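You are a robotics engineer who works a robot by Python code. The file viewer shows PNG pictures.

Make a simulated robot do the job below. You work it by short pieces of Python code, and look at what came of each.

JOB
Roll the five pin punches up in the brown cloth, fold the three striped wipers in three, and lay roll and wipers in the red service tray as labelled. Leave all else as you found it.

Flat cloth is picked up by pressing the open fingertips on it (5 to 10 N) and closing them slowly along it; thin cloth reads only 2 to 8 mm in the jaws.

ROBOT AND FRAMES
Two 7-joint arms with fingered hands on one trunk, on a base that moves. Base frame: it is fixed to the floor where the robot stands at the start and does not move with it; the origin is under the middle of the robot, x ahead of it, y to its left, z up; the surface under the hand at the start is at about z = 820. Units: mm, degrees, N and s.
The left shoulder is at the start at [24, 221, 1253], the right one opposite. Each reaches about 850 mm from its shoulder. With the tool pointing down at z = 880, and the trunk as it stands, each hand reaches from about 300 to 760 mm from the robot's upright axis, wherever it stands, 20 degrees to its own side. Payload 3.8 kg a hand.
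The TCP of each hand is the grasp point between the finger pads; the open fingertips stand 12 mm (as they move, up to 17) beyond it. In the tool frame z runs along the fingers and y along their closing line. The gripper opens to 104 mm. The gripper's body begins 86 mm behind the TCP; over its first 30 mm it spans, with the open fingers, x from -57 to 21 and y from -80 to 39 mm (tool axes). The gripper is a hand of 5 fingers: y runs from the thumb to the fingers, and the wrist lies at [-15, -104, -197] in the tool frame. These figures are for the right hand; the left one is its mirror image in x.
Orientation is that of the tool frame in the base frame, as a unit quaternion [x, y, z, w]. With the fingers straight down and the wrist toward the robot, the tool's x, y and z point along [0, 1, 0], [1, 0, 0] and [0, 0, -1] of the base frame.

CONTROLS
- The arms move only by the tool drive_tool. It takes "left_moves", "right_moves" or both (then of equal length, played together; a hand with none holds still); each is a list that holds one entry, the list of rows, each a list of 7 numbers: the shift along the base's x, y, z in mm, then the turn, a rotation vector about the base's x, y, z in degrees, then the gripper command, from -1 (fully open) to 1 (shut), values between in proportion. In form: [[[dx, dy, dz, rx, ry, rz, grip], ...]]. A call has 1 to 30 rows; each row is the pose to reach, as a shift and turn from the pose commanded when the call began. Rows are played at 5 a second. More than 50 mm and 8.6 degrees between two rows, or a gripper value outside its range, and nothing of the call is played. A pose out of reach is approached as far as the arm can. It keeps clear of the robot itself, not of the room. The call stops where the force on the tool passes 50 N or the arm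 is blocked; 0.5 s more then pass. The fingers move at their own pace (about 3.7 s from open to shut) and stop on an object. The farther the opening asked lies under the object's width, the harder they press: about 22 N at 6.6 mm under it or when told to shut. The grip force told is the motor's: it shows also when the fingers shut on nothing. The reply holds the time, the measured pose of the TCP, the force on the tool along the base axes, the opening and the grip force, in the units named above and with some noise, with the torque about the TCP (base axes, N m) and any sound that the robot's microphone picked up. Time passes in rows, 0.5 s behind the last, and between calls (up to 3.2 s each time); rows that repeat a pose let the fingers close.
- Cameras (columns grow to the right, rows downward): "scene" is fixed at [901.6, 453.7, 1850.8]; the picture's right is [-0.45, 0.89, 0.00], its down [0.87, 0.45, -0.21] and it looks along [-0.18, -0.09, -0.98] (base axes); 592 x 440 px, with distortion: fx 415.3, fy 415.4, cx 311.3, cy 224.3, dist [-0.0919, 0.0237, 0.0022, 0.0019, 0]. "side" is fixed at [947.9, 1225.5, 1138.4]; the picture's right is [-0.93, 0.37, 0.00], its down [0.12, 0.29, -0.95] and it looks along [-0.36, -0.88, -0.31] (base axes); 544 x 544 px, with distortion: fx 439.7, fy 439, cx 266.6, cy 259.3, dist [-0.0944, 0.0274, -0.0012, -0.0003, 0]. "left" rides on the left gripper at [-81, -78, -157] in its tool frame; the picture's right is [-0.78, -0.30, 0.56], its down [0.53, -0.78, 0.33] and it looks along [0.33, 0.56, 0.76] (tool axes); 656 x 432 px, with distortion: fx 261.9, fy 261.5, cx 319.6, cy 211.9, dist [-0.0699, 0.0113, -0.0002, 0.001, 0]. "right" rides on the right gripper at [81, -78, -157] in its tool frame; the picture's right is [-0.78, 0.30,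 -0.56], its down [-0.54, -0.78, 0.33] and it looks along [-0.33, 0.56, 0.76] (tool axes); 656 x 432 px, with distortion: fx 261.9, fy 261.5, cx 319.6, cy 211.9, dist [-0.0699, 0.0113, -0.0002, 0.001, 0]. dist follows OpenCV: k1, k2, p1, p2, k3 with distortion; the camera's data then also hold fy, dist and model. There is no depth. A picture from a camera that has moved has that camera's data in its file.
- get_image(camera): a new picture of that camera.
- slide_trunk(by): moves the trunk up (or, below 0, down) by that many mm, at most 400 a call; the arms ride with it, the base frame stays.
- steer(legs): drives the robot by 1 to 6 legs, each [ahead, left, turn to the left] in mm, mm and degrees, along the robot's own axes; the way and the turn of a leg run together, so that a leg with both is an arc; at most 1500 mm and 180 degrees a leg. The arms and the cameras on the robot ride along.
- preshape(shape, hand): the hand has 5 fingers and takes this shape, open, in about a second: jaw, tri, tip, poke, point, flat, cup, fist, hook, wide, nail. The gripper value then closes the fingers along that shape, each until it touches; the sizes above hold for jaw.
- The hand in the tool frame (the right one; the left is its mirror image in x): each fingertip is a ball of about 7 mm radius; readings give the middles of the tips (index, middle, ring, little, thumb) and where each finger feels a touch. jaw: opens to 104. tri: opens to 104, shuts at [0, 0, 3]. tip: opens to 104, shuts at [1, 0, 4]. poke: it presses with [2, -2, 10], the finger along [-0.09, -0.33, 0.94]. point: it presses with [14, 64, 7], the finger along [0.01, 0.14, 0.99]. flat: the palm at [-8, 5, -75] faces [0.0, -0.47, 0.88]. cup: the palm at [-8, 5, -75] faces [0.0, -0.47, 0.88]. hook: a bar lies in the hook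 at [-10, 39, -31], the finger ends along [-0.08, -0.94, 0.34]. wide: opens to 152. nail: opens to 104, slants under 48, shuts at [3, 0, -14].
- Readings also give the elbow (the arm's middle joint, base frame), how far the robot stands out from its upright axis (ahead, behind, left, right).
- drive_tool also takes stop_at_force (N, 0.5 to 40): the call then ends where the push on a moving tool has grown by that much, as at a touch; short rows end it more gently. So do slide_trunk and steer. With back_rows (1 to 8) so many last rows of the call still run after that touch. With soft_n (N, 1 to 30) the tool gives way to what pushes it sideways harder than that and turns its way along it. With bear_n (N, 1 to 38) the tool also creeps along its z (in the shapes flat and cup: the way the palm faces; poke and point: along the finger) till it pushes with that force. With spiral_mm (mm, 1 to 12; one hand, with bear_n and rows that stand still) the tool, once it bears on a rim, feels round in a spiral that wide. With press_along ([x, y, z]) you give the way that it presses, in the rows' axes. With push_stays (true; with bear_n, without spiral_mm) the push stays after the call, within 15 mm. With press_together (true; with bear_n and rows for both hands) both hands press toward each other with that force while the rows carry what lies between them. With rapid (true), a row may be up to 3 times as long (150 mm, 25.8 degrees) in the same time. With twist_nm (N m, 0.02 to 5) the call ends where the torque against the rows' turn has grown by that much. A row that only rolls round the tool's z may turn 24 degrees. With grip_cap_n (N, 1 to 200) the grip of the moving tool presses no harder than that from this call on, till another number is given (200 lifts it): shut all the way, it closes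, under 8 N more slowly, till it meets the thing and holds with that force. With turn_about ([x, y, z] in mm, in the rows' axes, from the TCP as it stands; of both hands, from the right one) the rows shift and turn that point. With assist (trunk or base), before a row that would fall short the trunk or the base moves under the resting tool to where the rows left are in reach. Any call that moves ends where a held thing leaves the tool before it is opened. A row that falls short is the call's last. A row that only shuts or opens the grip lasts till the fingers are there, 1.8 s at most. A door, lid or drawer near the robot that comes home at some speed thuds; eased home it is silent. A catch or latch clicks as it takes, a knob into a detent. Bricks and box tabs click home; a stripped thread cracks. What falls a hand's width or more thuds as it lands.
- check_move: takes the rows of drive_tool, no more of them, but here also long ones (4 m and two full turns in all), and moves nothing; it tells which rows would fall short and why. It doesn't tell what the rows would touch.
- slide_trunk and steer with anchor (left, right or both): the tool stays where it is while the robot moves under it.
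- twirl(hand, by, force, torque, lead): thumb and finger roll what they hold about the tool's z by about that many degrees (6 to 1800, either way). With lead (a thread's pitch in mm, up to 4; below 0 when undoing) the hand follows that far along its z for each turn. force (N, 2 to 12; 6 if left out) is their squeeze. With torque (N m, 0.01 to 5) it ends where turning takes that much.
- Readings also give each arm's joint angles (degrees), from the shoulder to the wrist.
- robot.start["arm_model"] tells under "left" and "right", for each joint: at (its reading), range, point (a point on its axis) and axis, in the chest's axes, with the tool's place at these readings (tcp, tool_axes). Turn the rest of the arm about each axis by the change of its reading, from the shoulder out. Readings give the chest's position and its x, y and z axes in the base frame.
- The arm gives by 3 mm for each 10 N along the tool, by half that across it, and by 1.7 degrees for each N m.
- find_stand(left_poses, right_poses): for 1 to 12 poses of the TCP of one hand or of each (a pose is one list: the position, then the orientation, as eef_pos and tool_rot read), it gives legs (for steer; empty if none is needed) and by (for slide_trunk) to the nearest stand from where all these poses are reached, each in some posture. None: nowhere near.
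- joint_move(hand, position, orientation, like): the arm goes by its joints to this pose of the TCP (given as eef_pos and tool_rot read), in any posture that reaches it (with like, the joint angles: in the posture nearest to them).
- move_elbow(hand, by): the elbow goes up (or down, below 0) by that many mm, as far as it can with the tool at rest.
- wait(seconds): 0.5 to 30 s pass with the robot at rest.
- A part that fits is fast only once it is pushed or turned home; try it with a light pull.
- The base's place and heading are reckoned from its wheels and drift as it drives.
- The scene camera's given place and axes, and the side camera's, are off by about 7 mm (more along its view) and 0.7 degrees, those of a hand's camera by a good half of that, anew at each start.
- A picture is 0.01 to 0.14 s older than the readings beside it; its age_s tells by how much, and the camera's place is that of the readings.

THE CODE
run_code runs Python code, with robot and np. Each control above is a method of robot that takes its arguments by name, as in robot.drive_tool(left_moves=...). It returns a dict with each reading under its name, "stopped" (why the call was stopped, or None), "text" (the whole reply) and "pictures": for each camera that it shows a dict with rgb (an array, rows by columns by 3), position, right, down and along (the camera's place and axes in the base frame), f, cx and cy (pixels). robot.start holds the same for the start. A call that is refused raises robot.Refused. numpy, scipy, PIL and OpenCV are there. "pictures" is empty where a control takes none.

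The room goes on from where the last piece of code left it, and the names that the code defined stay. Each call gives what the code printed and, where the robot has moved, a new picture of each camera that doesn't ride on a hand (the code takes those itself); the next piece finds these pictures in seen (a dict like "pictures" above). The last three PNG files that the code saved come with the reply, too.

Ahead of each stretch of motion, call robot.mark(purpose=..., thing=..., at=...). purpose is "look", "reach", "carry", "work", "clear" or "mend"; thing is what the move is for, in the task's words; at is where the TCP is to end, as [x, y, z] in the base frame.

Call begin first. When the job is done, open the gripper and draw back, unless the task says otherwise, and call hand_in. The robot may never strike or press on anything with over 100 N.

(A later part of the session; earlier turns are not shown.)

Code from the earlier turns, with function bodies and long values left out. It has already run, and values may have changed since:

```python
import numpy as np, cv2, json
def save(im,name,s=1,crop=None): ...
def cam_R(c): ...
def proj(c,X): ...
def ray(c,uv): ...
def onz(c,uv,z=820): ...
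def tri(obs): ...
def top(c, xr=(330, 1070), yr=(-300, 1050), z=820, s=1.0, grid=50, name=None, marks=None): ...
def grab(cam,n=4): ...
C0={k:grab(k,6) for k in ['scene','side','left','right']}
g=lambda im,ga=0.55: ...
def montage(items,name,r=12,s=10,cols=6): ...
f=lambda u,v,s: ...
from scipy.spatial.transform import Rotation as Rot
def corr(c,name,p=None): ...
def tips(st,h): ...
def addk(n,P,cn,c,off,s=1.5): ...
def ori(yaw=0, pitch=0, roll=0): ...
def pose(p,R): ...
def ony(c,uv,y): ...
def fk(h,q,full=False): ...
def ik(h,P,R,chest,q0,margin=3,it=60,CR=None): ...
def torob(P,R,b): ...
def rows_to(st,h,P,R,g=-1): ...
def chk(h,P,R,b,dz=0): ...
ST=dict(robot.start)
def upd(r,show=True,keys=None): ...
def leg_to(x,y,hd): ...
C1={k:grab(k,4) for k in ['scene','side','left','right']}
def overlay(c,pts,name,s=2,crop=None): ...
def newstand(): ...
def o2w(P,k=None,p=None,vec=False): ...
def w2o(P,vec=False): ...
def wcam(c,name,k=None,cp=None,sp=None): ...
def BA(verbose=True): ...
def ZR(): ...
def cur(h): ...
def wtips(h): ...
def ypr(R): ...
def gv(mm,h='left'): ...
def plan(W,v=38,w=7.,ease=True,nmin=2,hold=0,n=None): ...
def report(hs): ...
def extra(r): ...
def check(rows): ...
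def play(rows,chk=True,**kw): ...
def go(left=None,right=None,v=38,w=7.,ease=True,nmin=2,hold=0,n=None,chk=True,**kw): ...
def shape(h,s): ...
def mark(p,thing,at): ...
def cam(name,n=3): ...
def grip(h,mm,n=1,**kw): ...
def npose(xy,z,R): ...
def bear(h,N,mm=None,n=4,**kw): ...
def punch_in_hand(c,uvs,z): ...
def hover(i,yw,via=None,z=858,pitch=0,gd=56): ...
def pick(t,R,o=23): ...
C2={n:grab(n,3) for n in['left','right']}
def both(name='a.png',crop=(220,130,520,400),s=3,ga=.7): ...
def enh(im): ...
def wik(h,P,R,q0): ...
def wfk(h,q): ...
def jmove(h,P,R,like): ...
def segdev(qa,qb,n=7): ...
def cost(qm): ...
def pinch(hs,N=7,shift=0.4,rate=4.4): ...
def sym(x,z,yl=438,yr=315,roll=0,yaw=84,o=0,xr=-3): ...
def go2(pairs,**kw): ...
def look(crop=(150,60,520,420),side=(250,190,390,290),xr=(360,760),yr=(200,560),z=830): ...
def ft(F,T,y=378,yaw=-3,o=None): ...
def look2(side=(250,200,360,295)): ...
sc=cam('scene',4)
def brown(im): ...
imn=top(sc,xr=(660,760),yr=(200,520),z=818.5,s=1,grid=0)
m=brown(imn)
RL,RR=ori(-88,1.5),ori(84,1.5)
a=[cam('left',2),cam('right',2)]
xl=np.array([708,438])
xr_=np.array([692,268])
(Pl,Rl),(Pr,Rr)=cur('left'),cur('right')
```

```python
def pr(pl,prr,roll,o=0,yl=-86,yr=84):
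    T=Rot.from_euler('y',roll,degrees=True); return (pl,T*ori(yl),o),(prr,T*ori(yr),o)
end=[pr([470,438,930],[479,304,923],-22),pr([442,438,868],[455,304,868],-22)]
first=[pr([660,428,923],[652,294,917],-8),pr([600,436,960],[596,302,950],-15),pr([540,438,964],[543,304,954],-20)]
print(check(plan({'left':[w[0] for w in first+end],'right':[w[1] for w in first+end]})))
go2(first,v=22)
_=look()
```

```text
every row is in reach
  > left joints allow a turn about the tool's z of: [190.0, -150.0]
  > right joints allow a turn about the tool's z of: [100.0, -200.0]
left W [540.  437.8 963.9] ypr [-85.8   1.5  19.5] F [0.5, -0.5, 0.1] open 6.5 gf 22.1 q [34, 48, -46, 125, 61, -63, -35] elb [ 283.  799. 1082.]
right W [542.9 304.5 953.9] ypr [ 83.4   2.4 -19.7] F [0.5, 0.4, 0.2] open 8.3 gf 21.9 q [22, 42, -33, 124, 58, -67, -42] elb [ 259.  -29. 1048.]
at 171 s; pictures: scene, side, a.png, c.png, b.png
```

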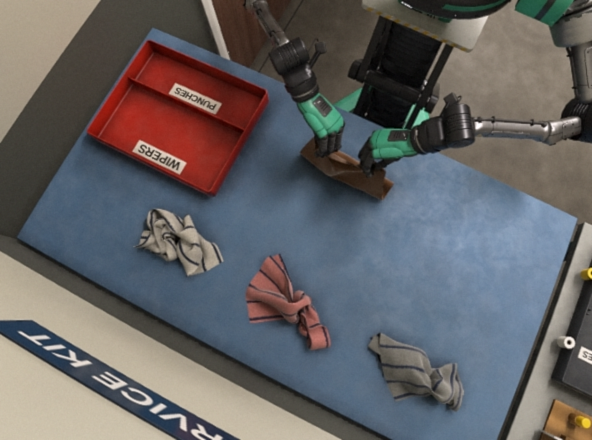

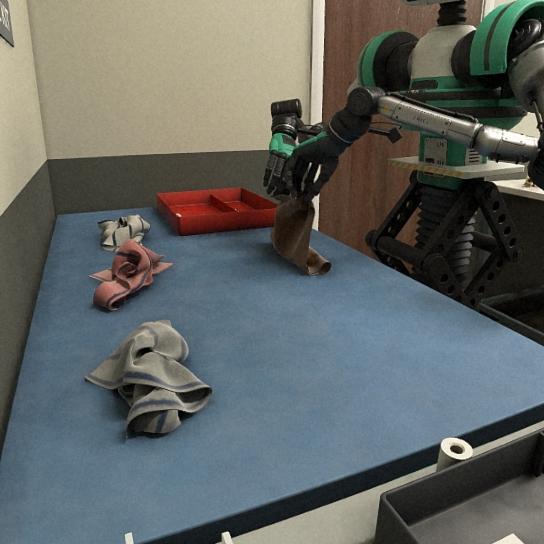

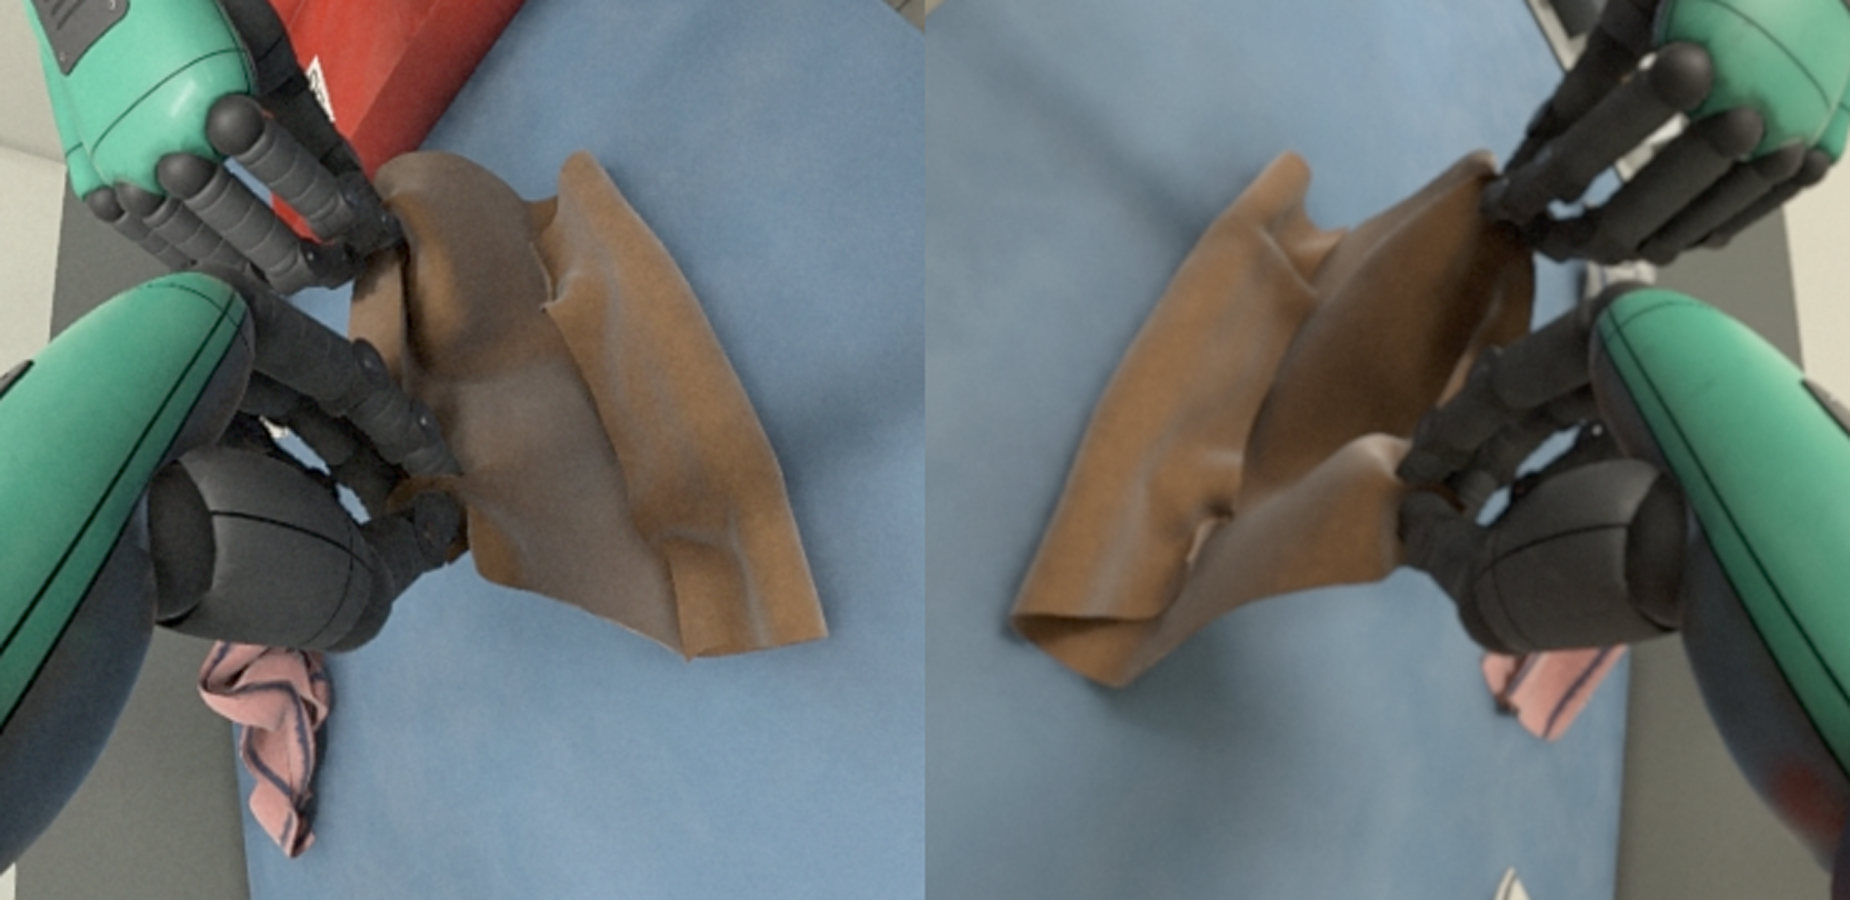

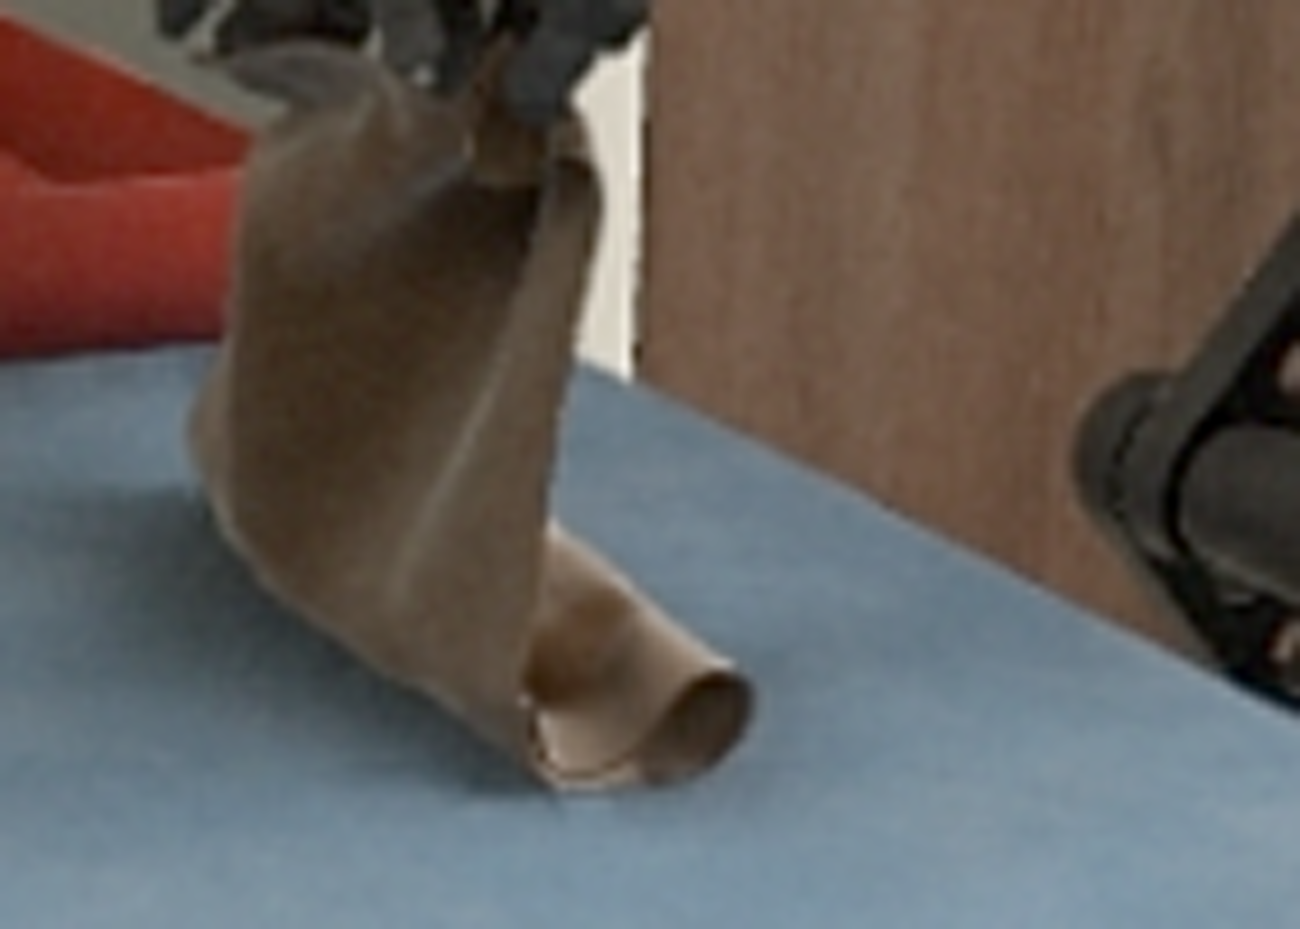

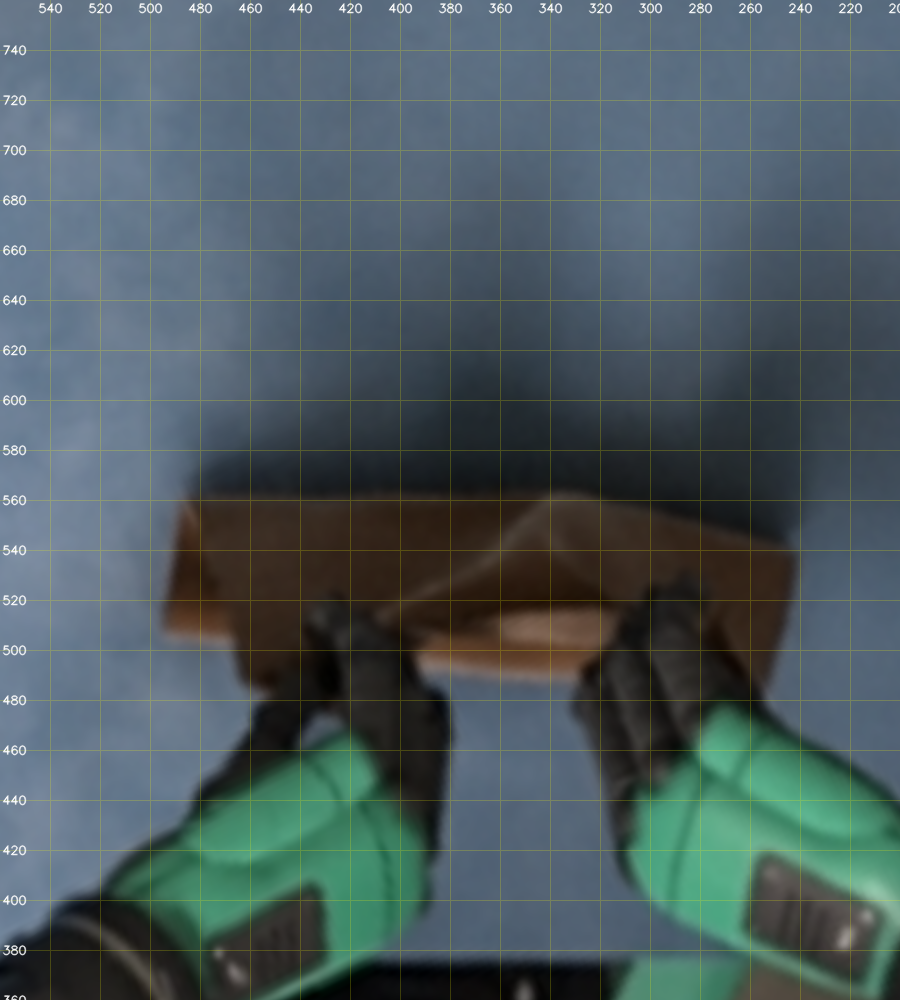

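```python
end=[pr([470,441,928],[476,301,921],-24),pr([440,442,868],[449,300,868],-26)]
go2(end,v=16)
_=look(crop=(150,60,600,420))
```

```text
> left joints allow a turn about the tool's z of: [240.0, -70.0]
  > right joints allow a turn about the tool's z of: [60.0, -240.0]
left W [439.5 441.9 867.7] ypr [-85.9   1.7  26.1] F [0.9, -1.7, 0.9] open 6.5 gf 22.0 q [10, 57, -52, 136, 30, -44, -27] elb [ 195.  829. 1078.]
right W [449.  299.9 868.1] ypr [ 83.3   2.8 -26. ] F [0.3, 1.8, 0.2] open 8.3 gf 22.2 q [-4, 52, -36, 135, 37, -46, -40] elb [ 162.  -66. 1059.]
at 174 s; pictures: scene, side, c.png, b.png
```

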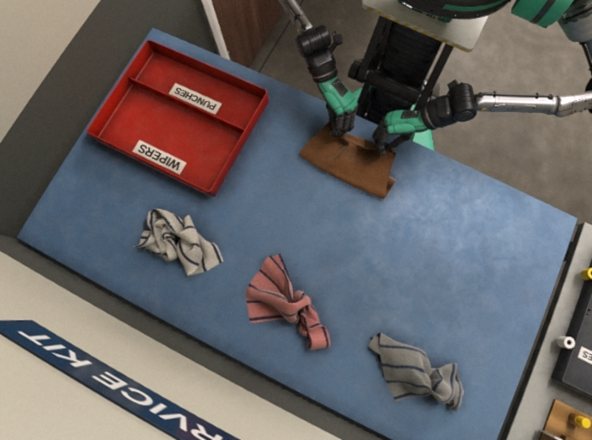

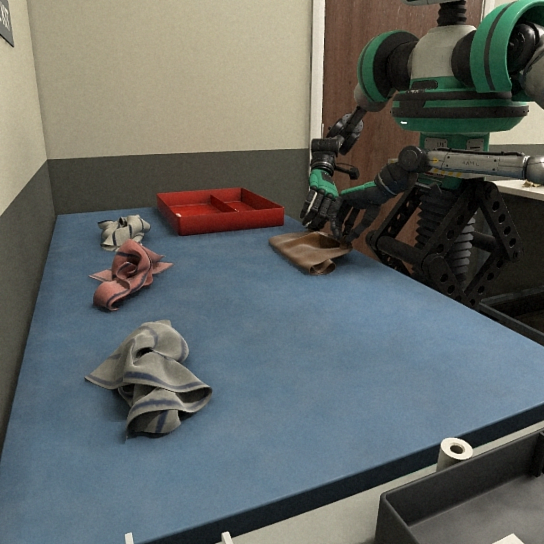

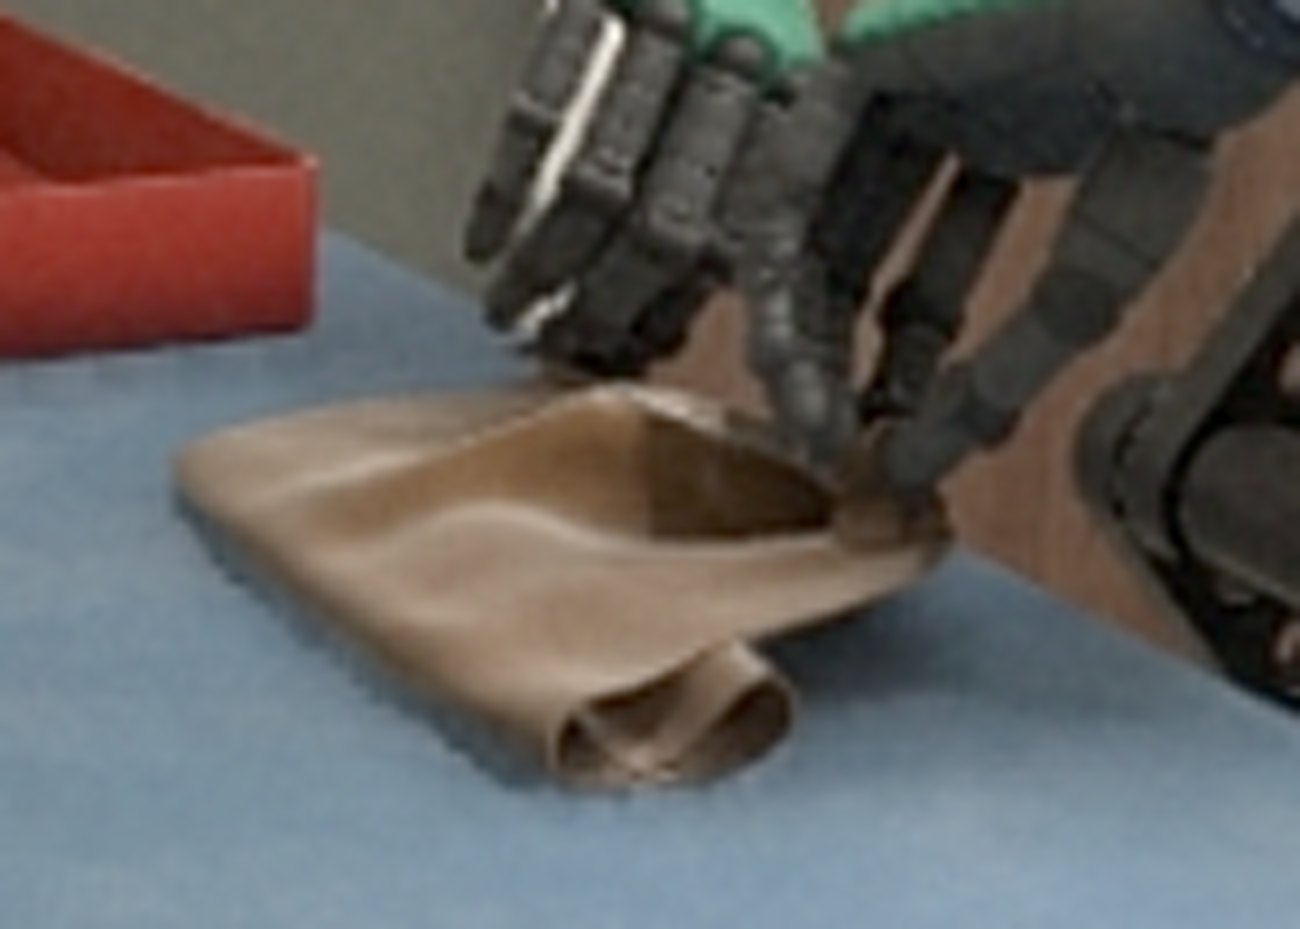

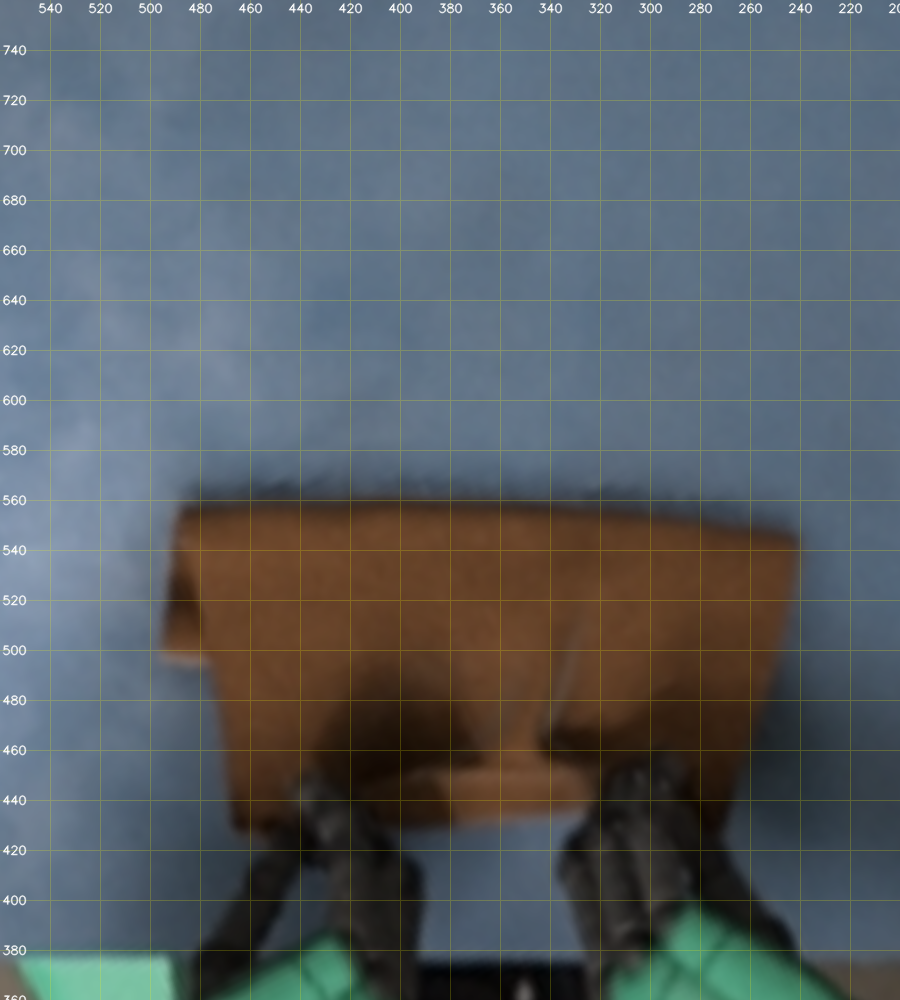

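```python
go2([pr([440,440,843],[447,302,845],-26)],n=3)
mark('clear','brown cloth',[430,480,900])
go2([pr([438,446,844],[445,296,846],-26,o=26),pr([430,460,856],[436,282,858],-22,o=44),pr([430,490,905],[436,250,905],-10,o=60)],n=13)
_=look(crop=(100,20,540,420))
```

```text
> left joints allow a turn about the tool's z of: [240.0, -70.0]
  > right joints allow a turn about the tool's z of: [60.0, -240.0]
left W [440.2 440.3 843.1] ypr [-85.9   1.6  26.1] F [0.9, -0.7, 1.1] open 6.5 gf 21.9 q [9, 55, -54, 132, 28, -41, -28] elb [ 192.  823. 1070.]
right W [447.1 302.  844.9] ypr [ 83.2   2.8 -26. ] F [0.5, 0.6, 0.4] open 8.3 gf 21.6 q [-4, 51, -38, 132, 35, -43, -41] elb [ 158.  -61. 1053.]
  > left joints allow a turn about the tool's z of: [240.0, -20.0]
  > right joints allow a turn about the tool's z of: [30.0, -230.0]
left W [429.9 489.5 905.4] ypr [-85.6   1.1   9.8] F [0.1, -0.3, 0.2] open 60.5 gf 0.0 q [20, 69, -47, 136, 66, -49, -34] elb [ 210.  861. 1137.]
right W [436.9 250.  904.8] ypr [ 83.9   1.3 -10.2] F [0.0, 0.5, 0.3] open 59.8 gf 0.0 q [4, 65, -29, 135, 69, -53, -41] elb [ 188. -104. 1117.]
at 178 s; pictures: scene, side, c.png, b.png
```

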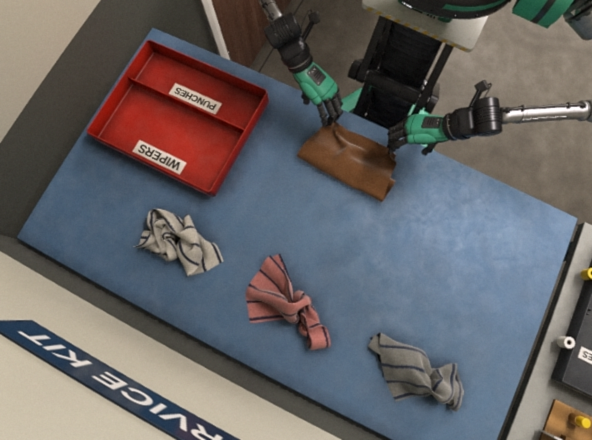

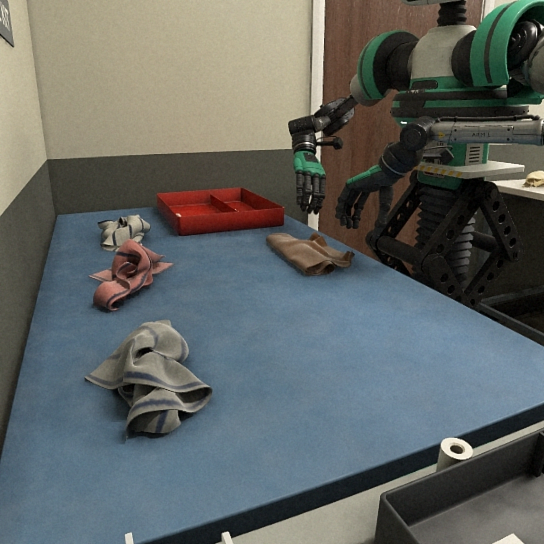

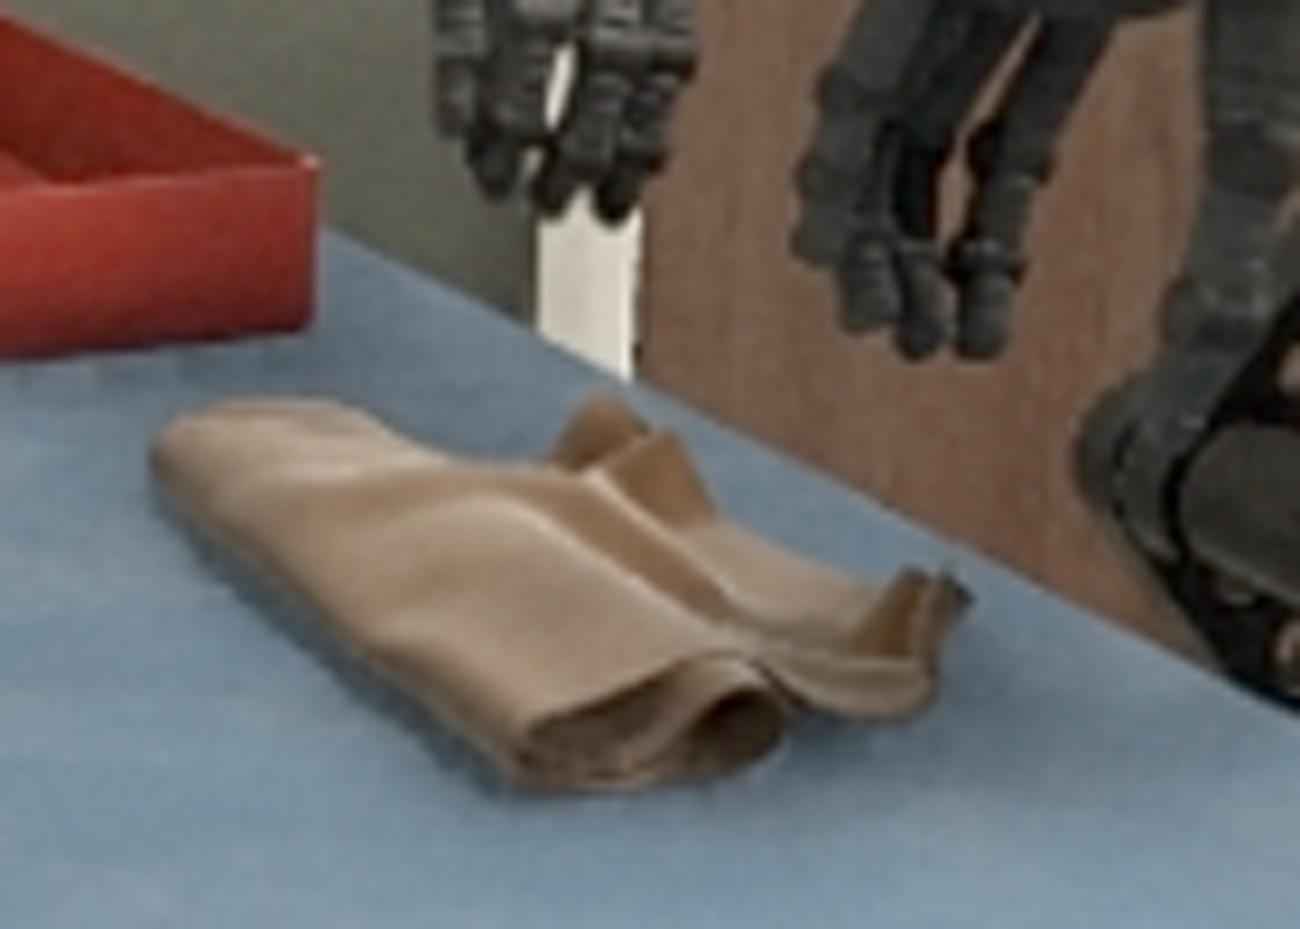

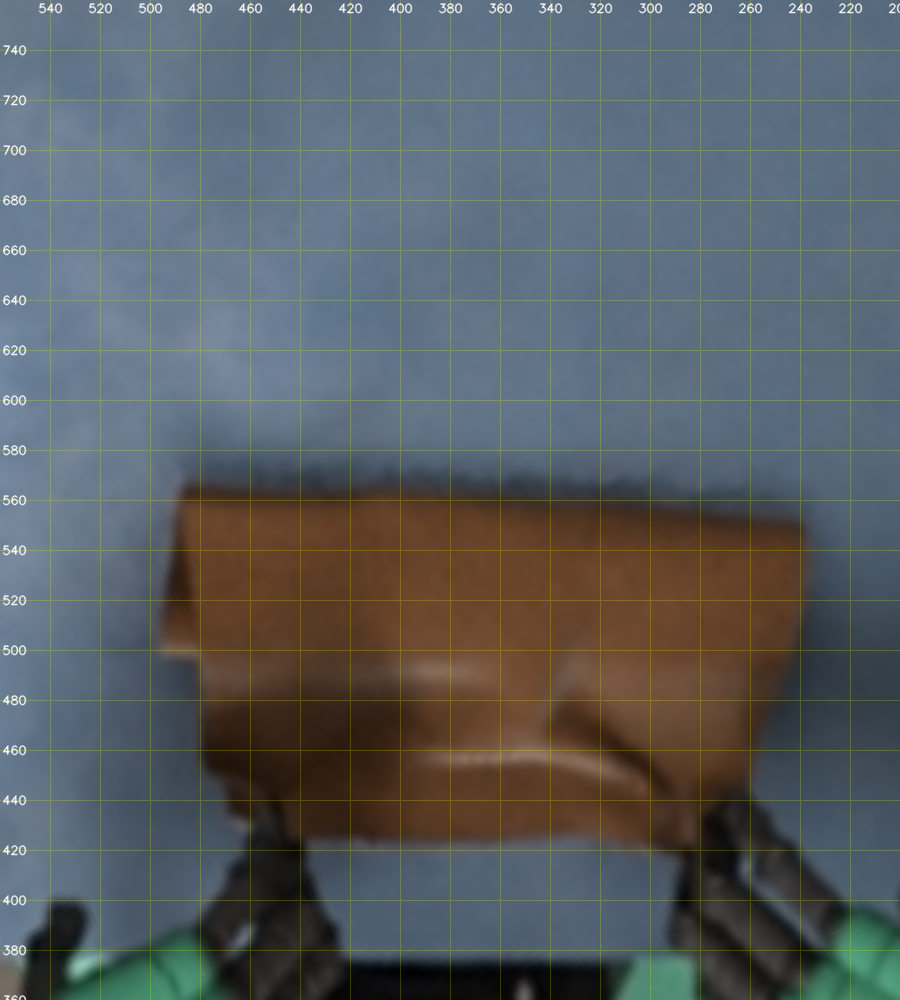

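```python
sc=cam('scene',5); cr1=wcam(C1['right'],'right',1); cr0=wcam(C0['right'],'right',0)
kw=dict(xr=(400,790),yr=(-320,140),s=1.9,grid=20)
save(np.hstack([top(sc,z=872,**kw),top(sc,z=820,**kw)]),'a.png')
save(np.hstack([top(cr0,z=872,**kw),top(cr0,z=820,**kw)]),'b.png')
a=[cam('left',3),cam('right',3)]
save(np.hstack([g(a[0]['rgb'],.7),g(a[1]['rgb'],.7)]),'c.png',1.45)
```

```text
at 178 s; pictures: a.png, b.png, c.png
```

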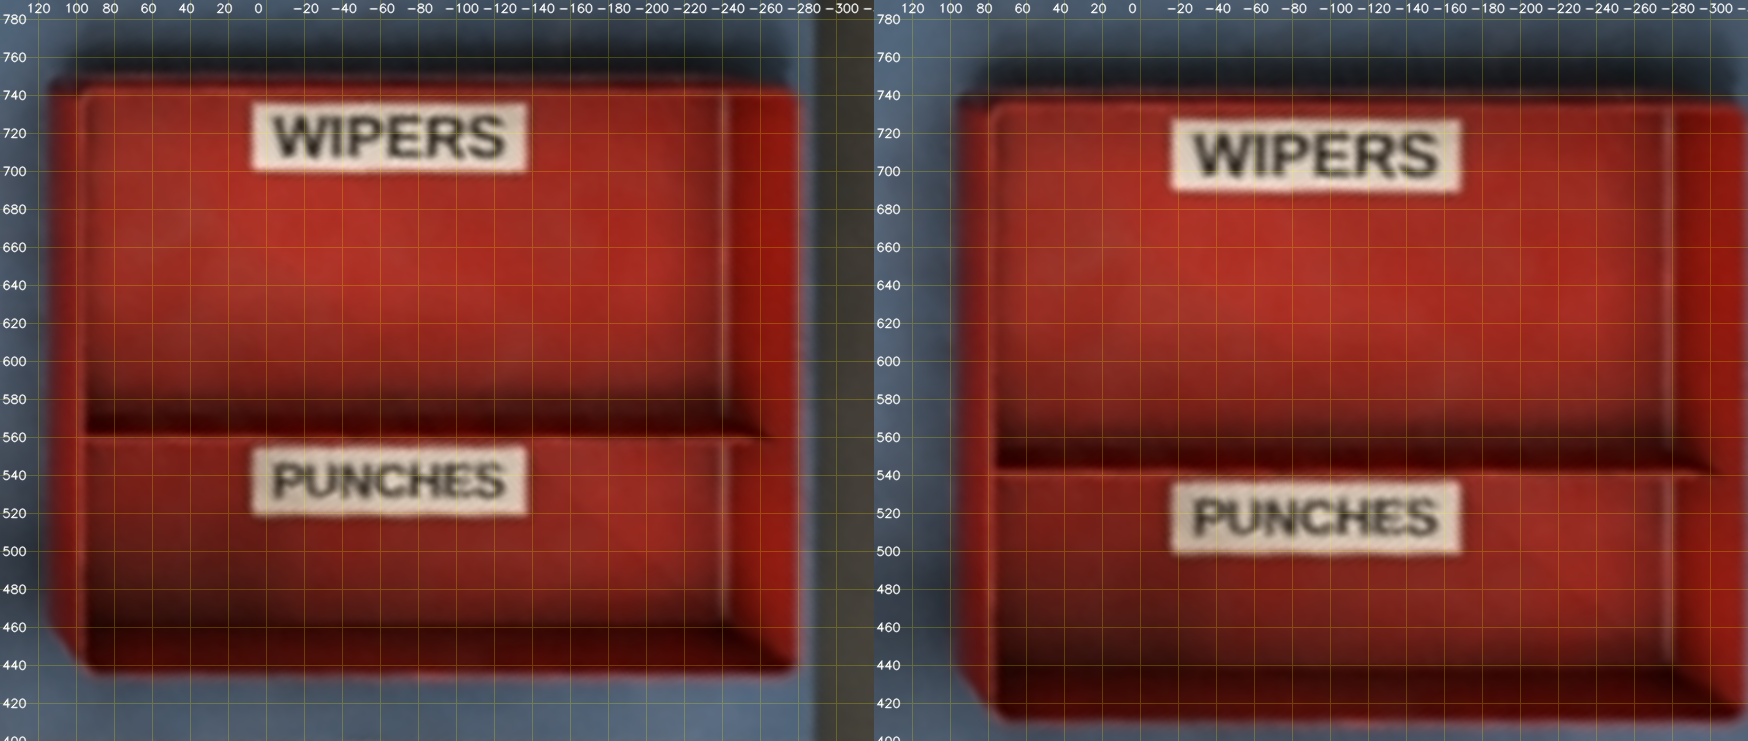

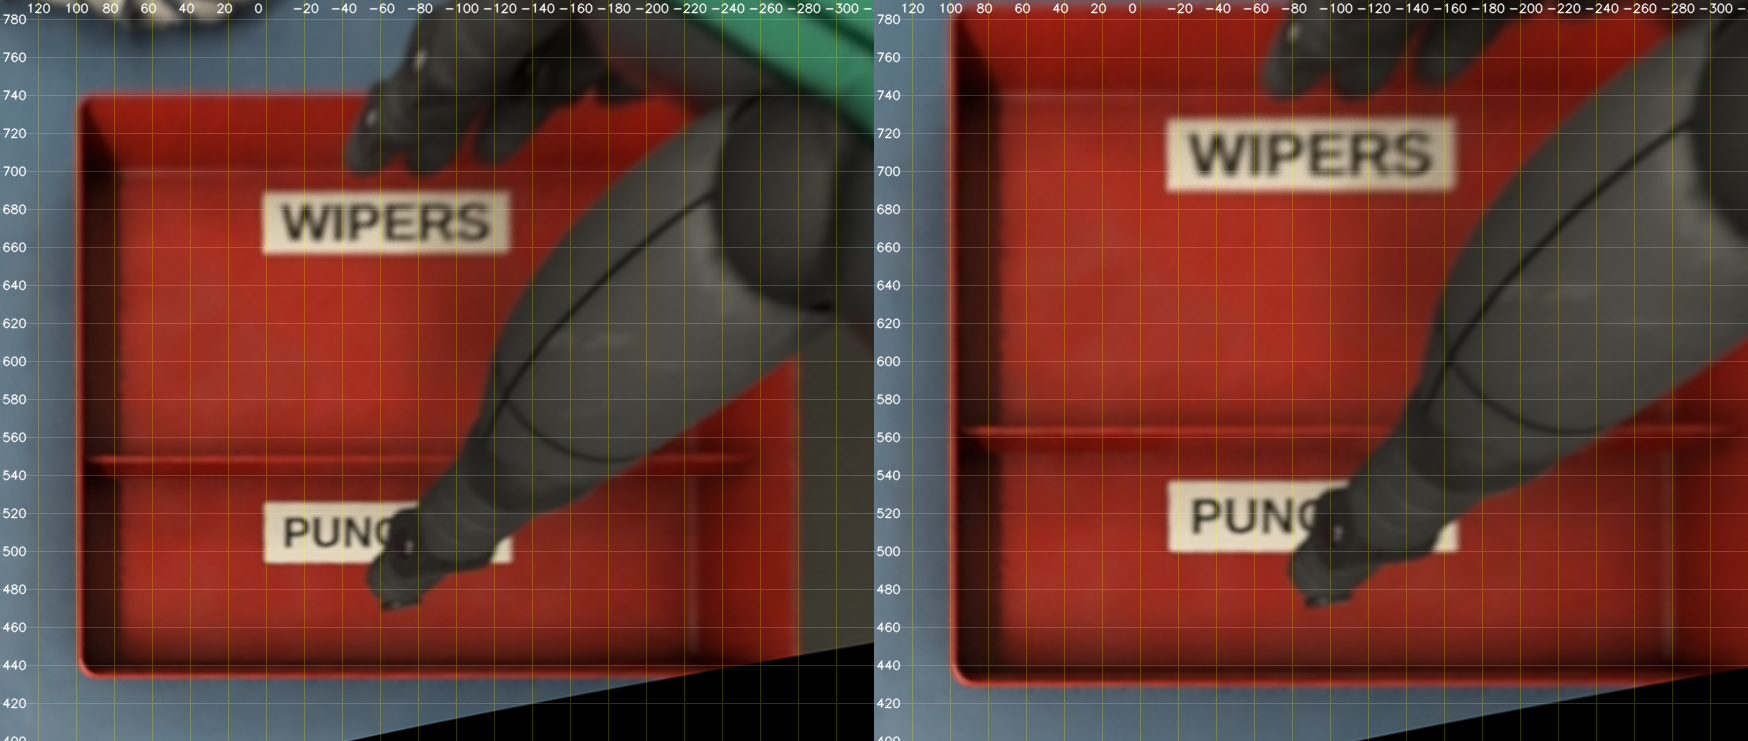

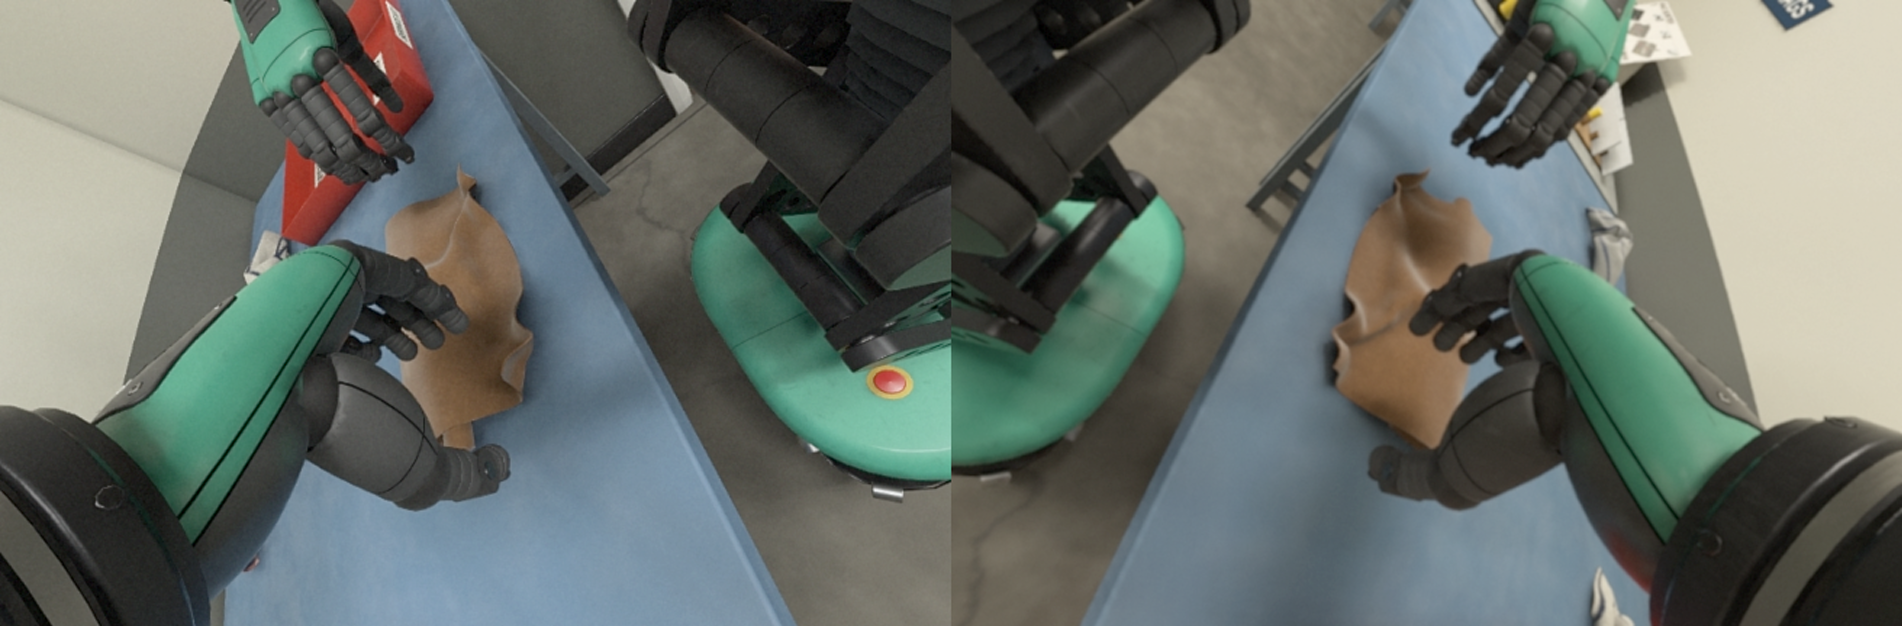

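```python
cd=wcam(C0['side'],'side'); cr2=wcam(C2['right'],'right',2)
print('room corner',tri([(cd,f(119,398,2.5)),(cr0,f(984,287,2)),(cr2,f(1116,464,2))]))
mark('reach','punch roll',[522,384,831])
RG=ori(-3,1.5)
Wl=[([450,540,915],ori(-75),60),([470,590,925],ori(-65),60),([480,620,930],ori(-60),60)]
Wr=[([470,290,905],ori(55),80),([515,365,893],ori(10),95),([522,384,868],RG,95)]
go(left=Wl,right=Wr,v=26)
print(wtips('right'))
def lookR(side=(250,200,370,295),xr=(380,640),yr=(200,540)):
    a=[cam('left',2),cam('right',2)]
    save(np.hstack([g(a[0]['rgb'],.7),g(a[1]['rgb'],.7)]),'a.png',1.45)
    cs_=cam('side',5); save(g(cs_['rgb'],.6),'c.png',1200/(side[2]-side[0]),crop=side)
    sc=cam('scene',2); top(sc,xr=xr,yr=yr,z=830,s=2.5,grid=20,name='b.png'); return a,cs_,sc
_=lookR()
```

```text
room corner (array([1076.6, -358.3,  996.9]), [array([-0.2,  0. ]), array([ 0. , -0.6]), array([0. , 0.7])])
  > left joints allow a turn about the tool's z of: [180.0, -10.0]
  > right joints allow a turn about the tool's z of: [50.0, -250.0]
left W [480.2 620.8 930.1] ypr [-60.2  -0.    0. ] F [0.3, -0.3, 0.1] open 60.5 gf 0.1 q [18, 91, -39, 128, 95, -37, -33] elb [ 180.  889. 1243.]
right W [521.1 384.6 867.8] ypr [-2.9  1.3  0.3] F [0.1, 0.3, 0.4] open 95.4 gf 0.1 q [12, 12, -50, 115, -15, -89, 52] elb [225. 115. 969.]
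[[575.5 387.6 865.9]
 [574.7 371.4 864.8]
 [574.1 353.2 868.5]
 [570.2 339.9 885.6]
 [466.  387.4 863.2]]
at 181 s; pictures: scene, side, a.png, c.png, b.png
```

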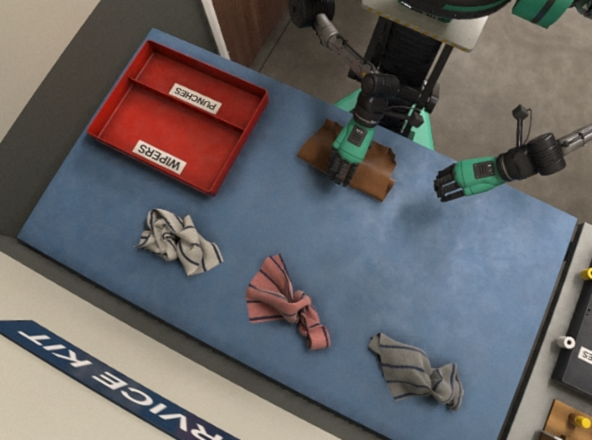

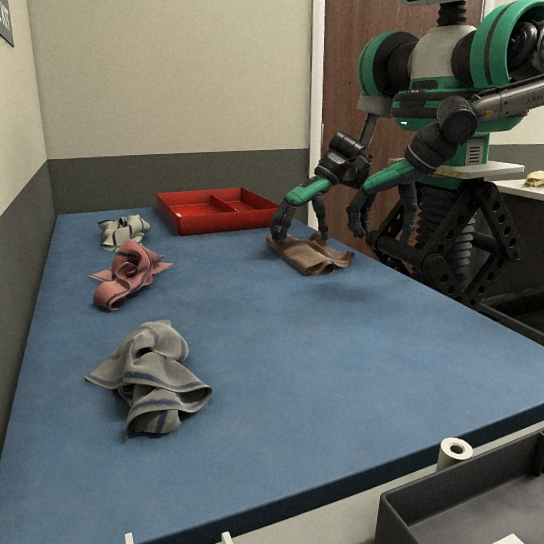

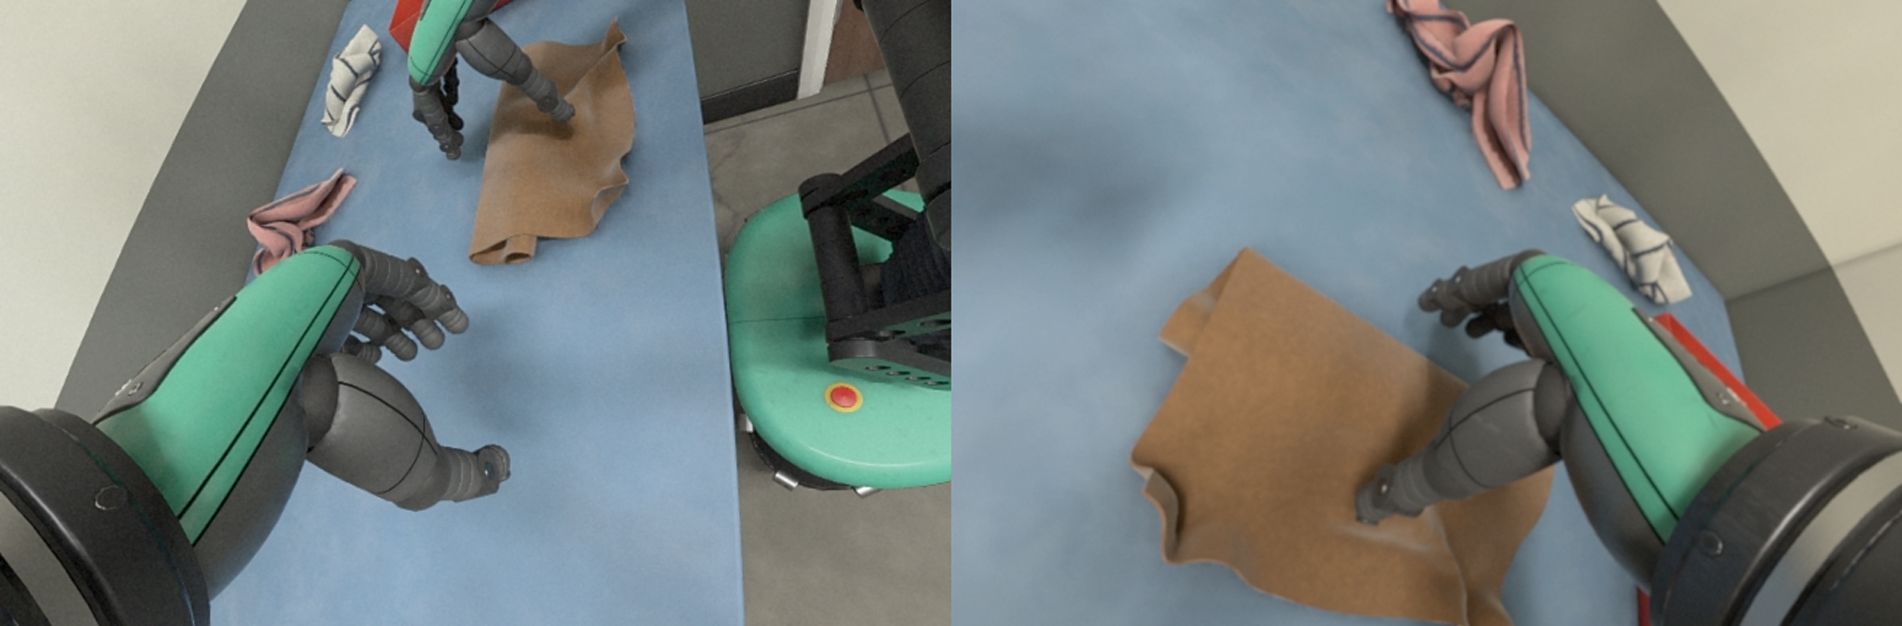

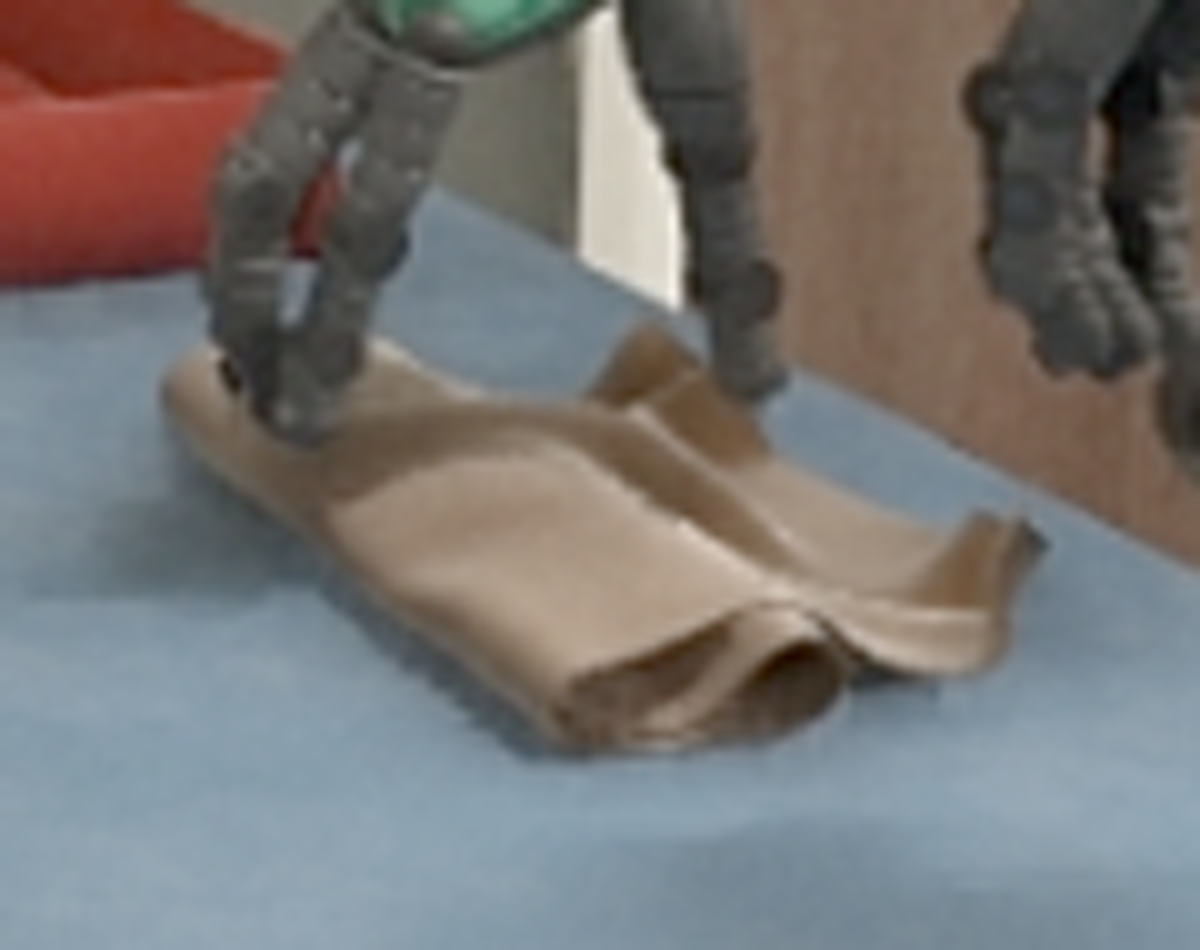

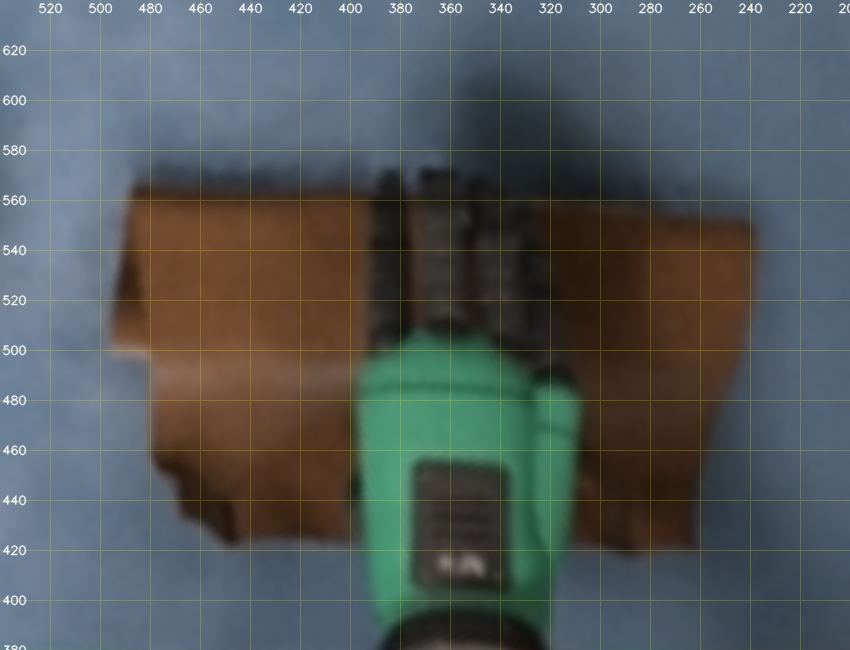

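```python
RG=ori(-3,0)
go(right=[([521,384,845],RG,95),([521,384,831.5],RG,95)],v=12,stop_at_force=5,chk=False)
mark('work','punch roll',[521,384,831])
P,R=cur('right')
go(right=[(P,R,20)],n=14,ease=False,hold=3,grip_cap_n=18,chk=False)
print(ST['right_fingertips'])
_=lookR()
```

```text
> right joints allow a turn about the tool's z of: [50.0, -240.0]
right W [521.5 383.7 831.3] ypr [-2.8  0.3 -0.2] F [0.1, 0.2, 0.4] open 95.4 gf 0.0 q [11, 13, -50, 110, -16, -84, 54] elb [218. 114. 968.]
  > left_mean force: [0.01, -0.21, 0.13]
  > right_mean force: [0.33, 0.2, 4.64]
  > right joints allow a turn about the tool's z of: [50.0, -240.0]
right W [522.6 384.8 840. ] ypr [-2.7  1.   0.2] F [-0.6, -0.1, 15.7] open 25.6 gf 17.8 q [11, 12, -50, 111, -16, -84, 53] elb [220. 114. 968.]
[[5.2, 20.2, 2.7], [-10.8, 22.2, 4.0], [-27.4, 16.4, 0.9], [-41.6, 16.8, -12.1], [-0.2, -17.6, 1.8]]
at 189 s; pictures: scene, side, a.png, c.png, b.png
```

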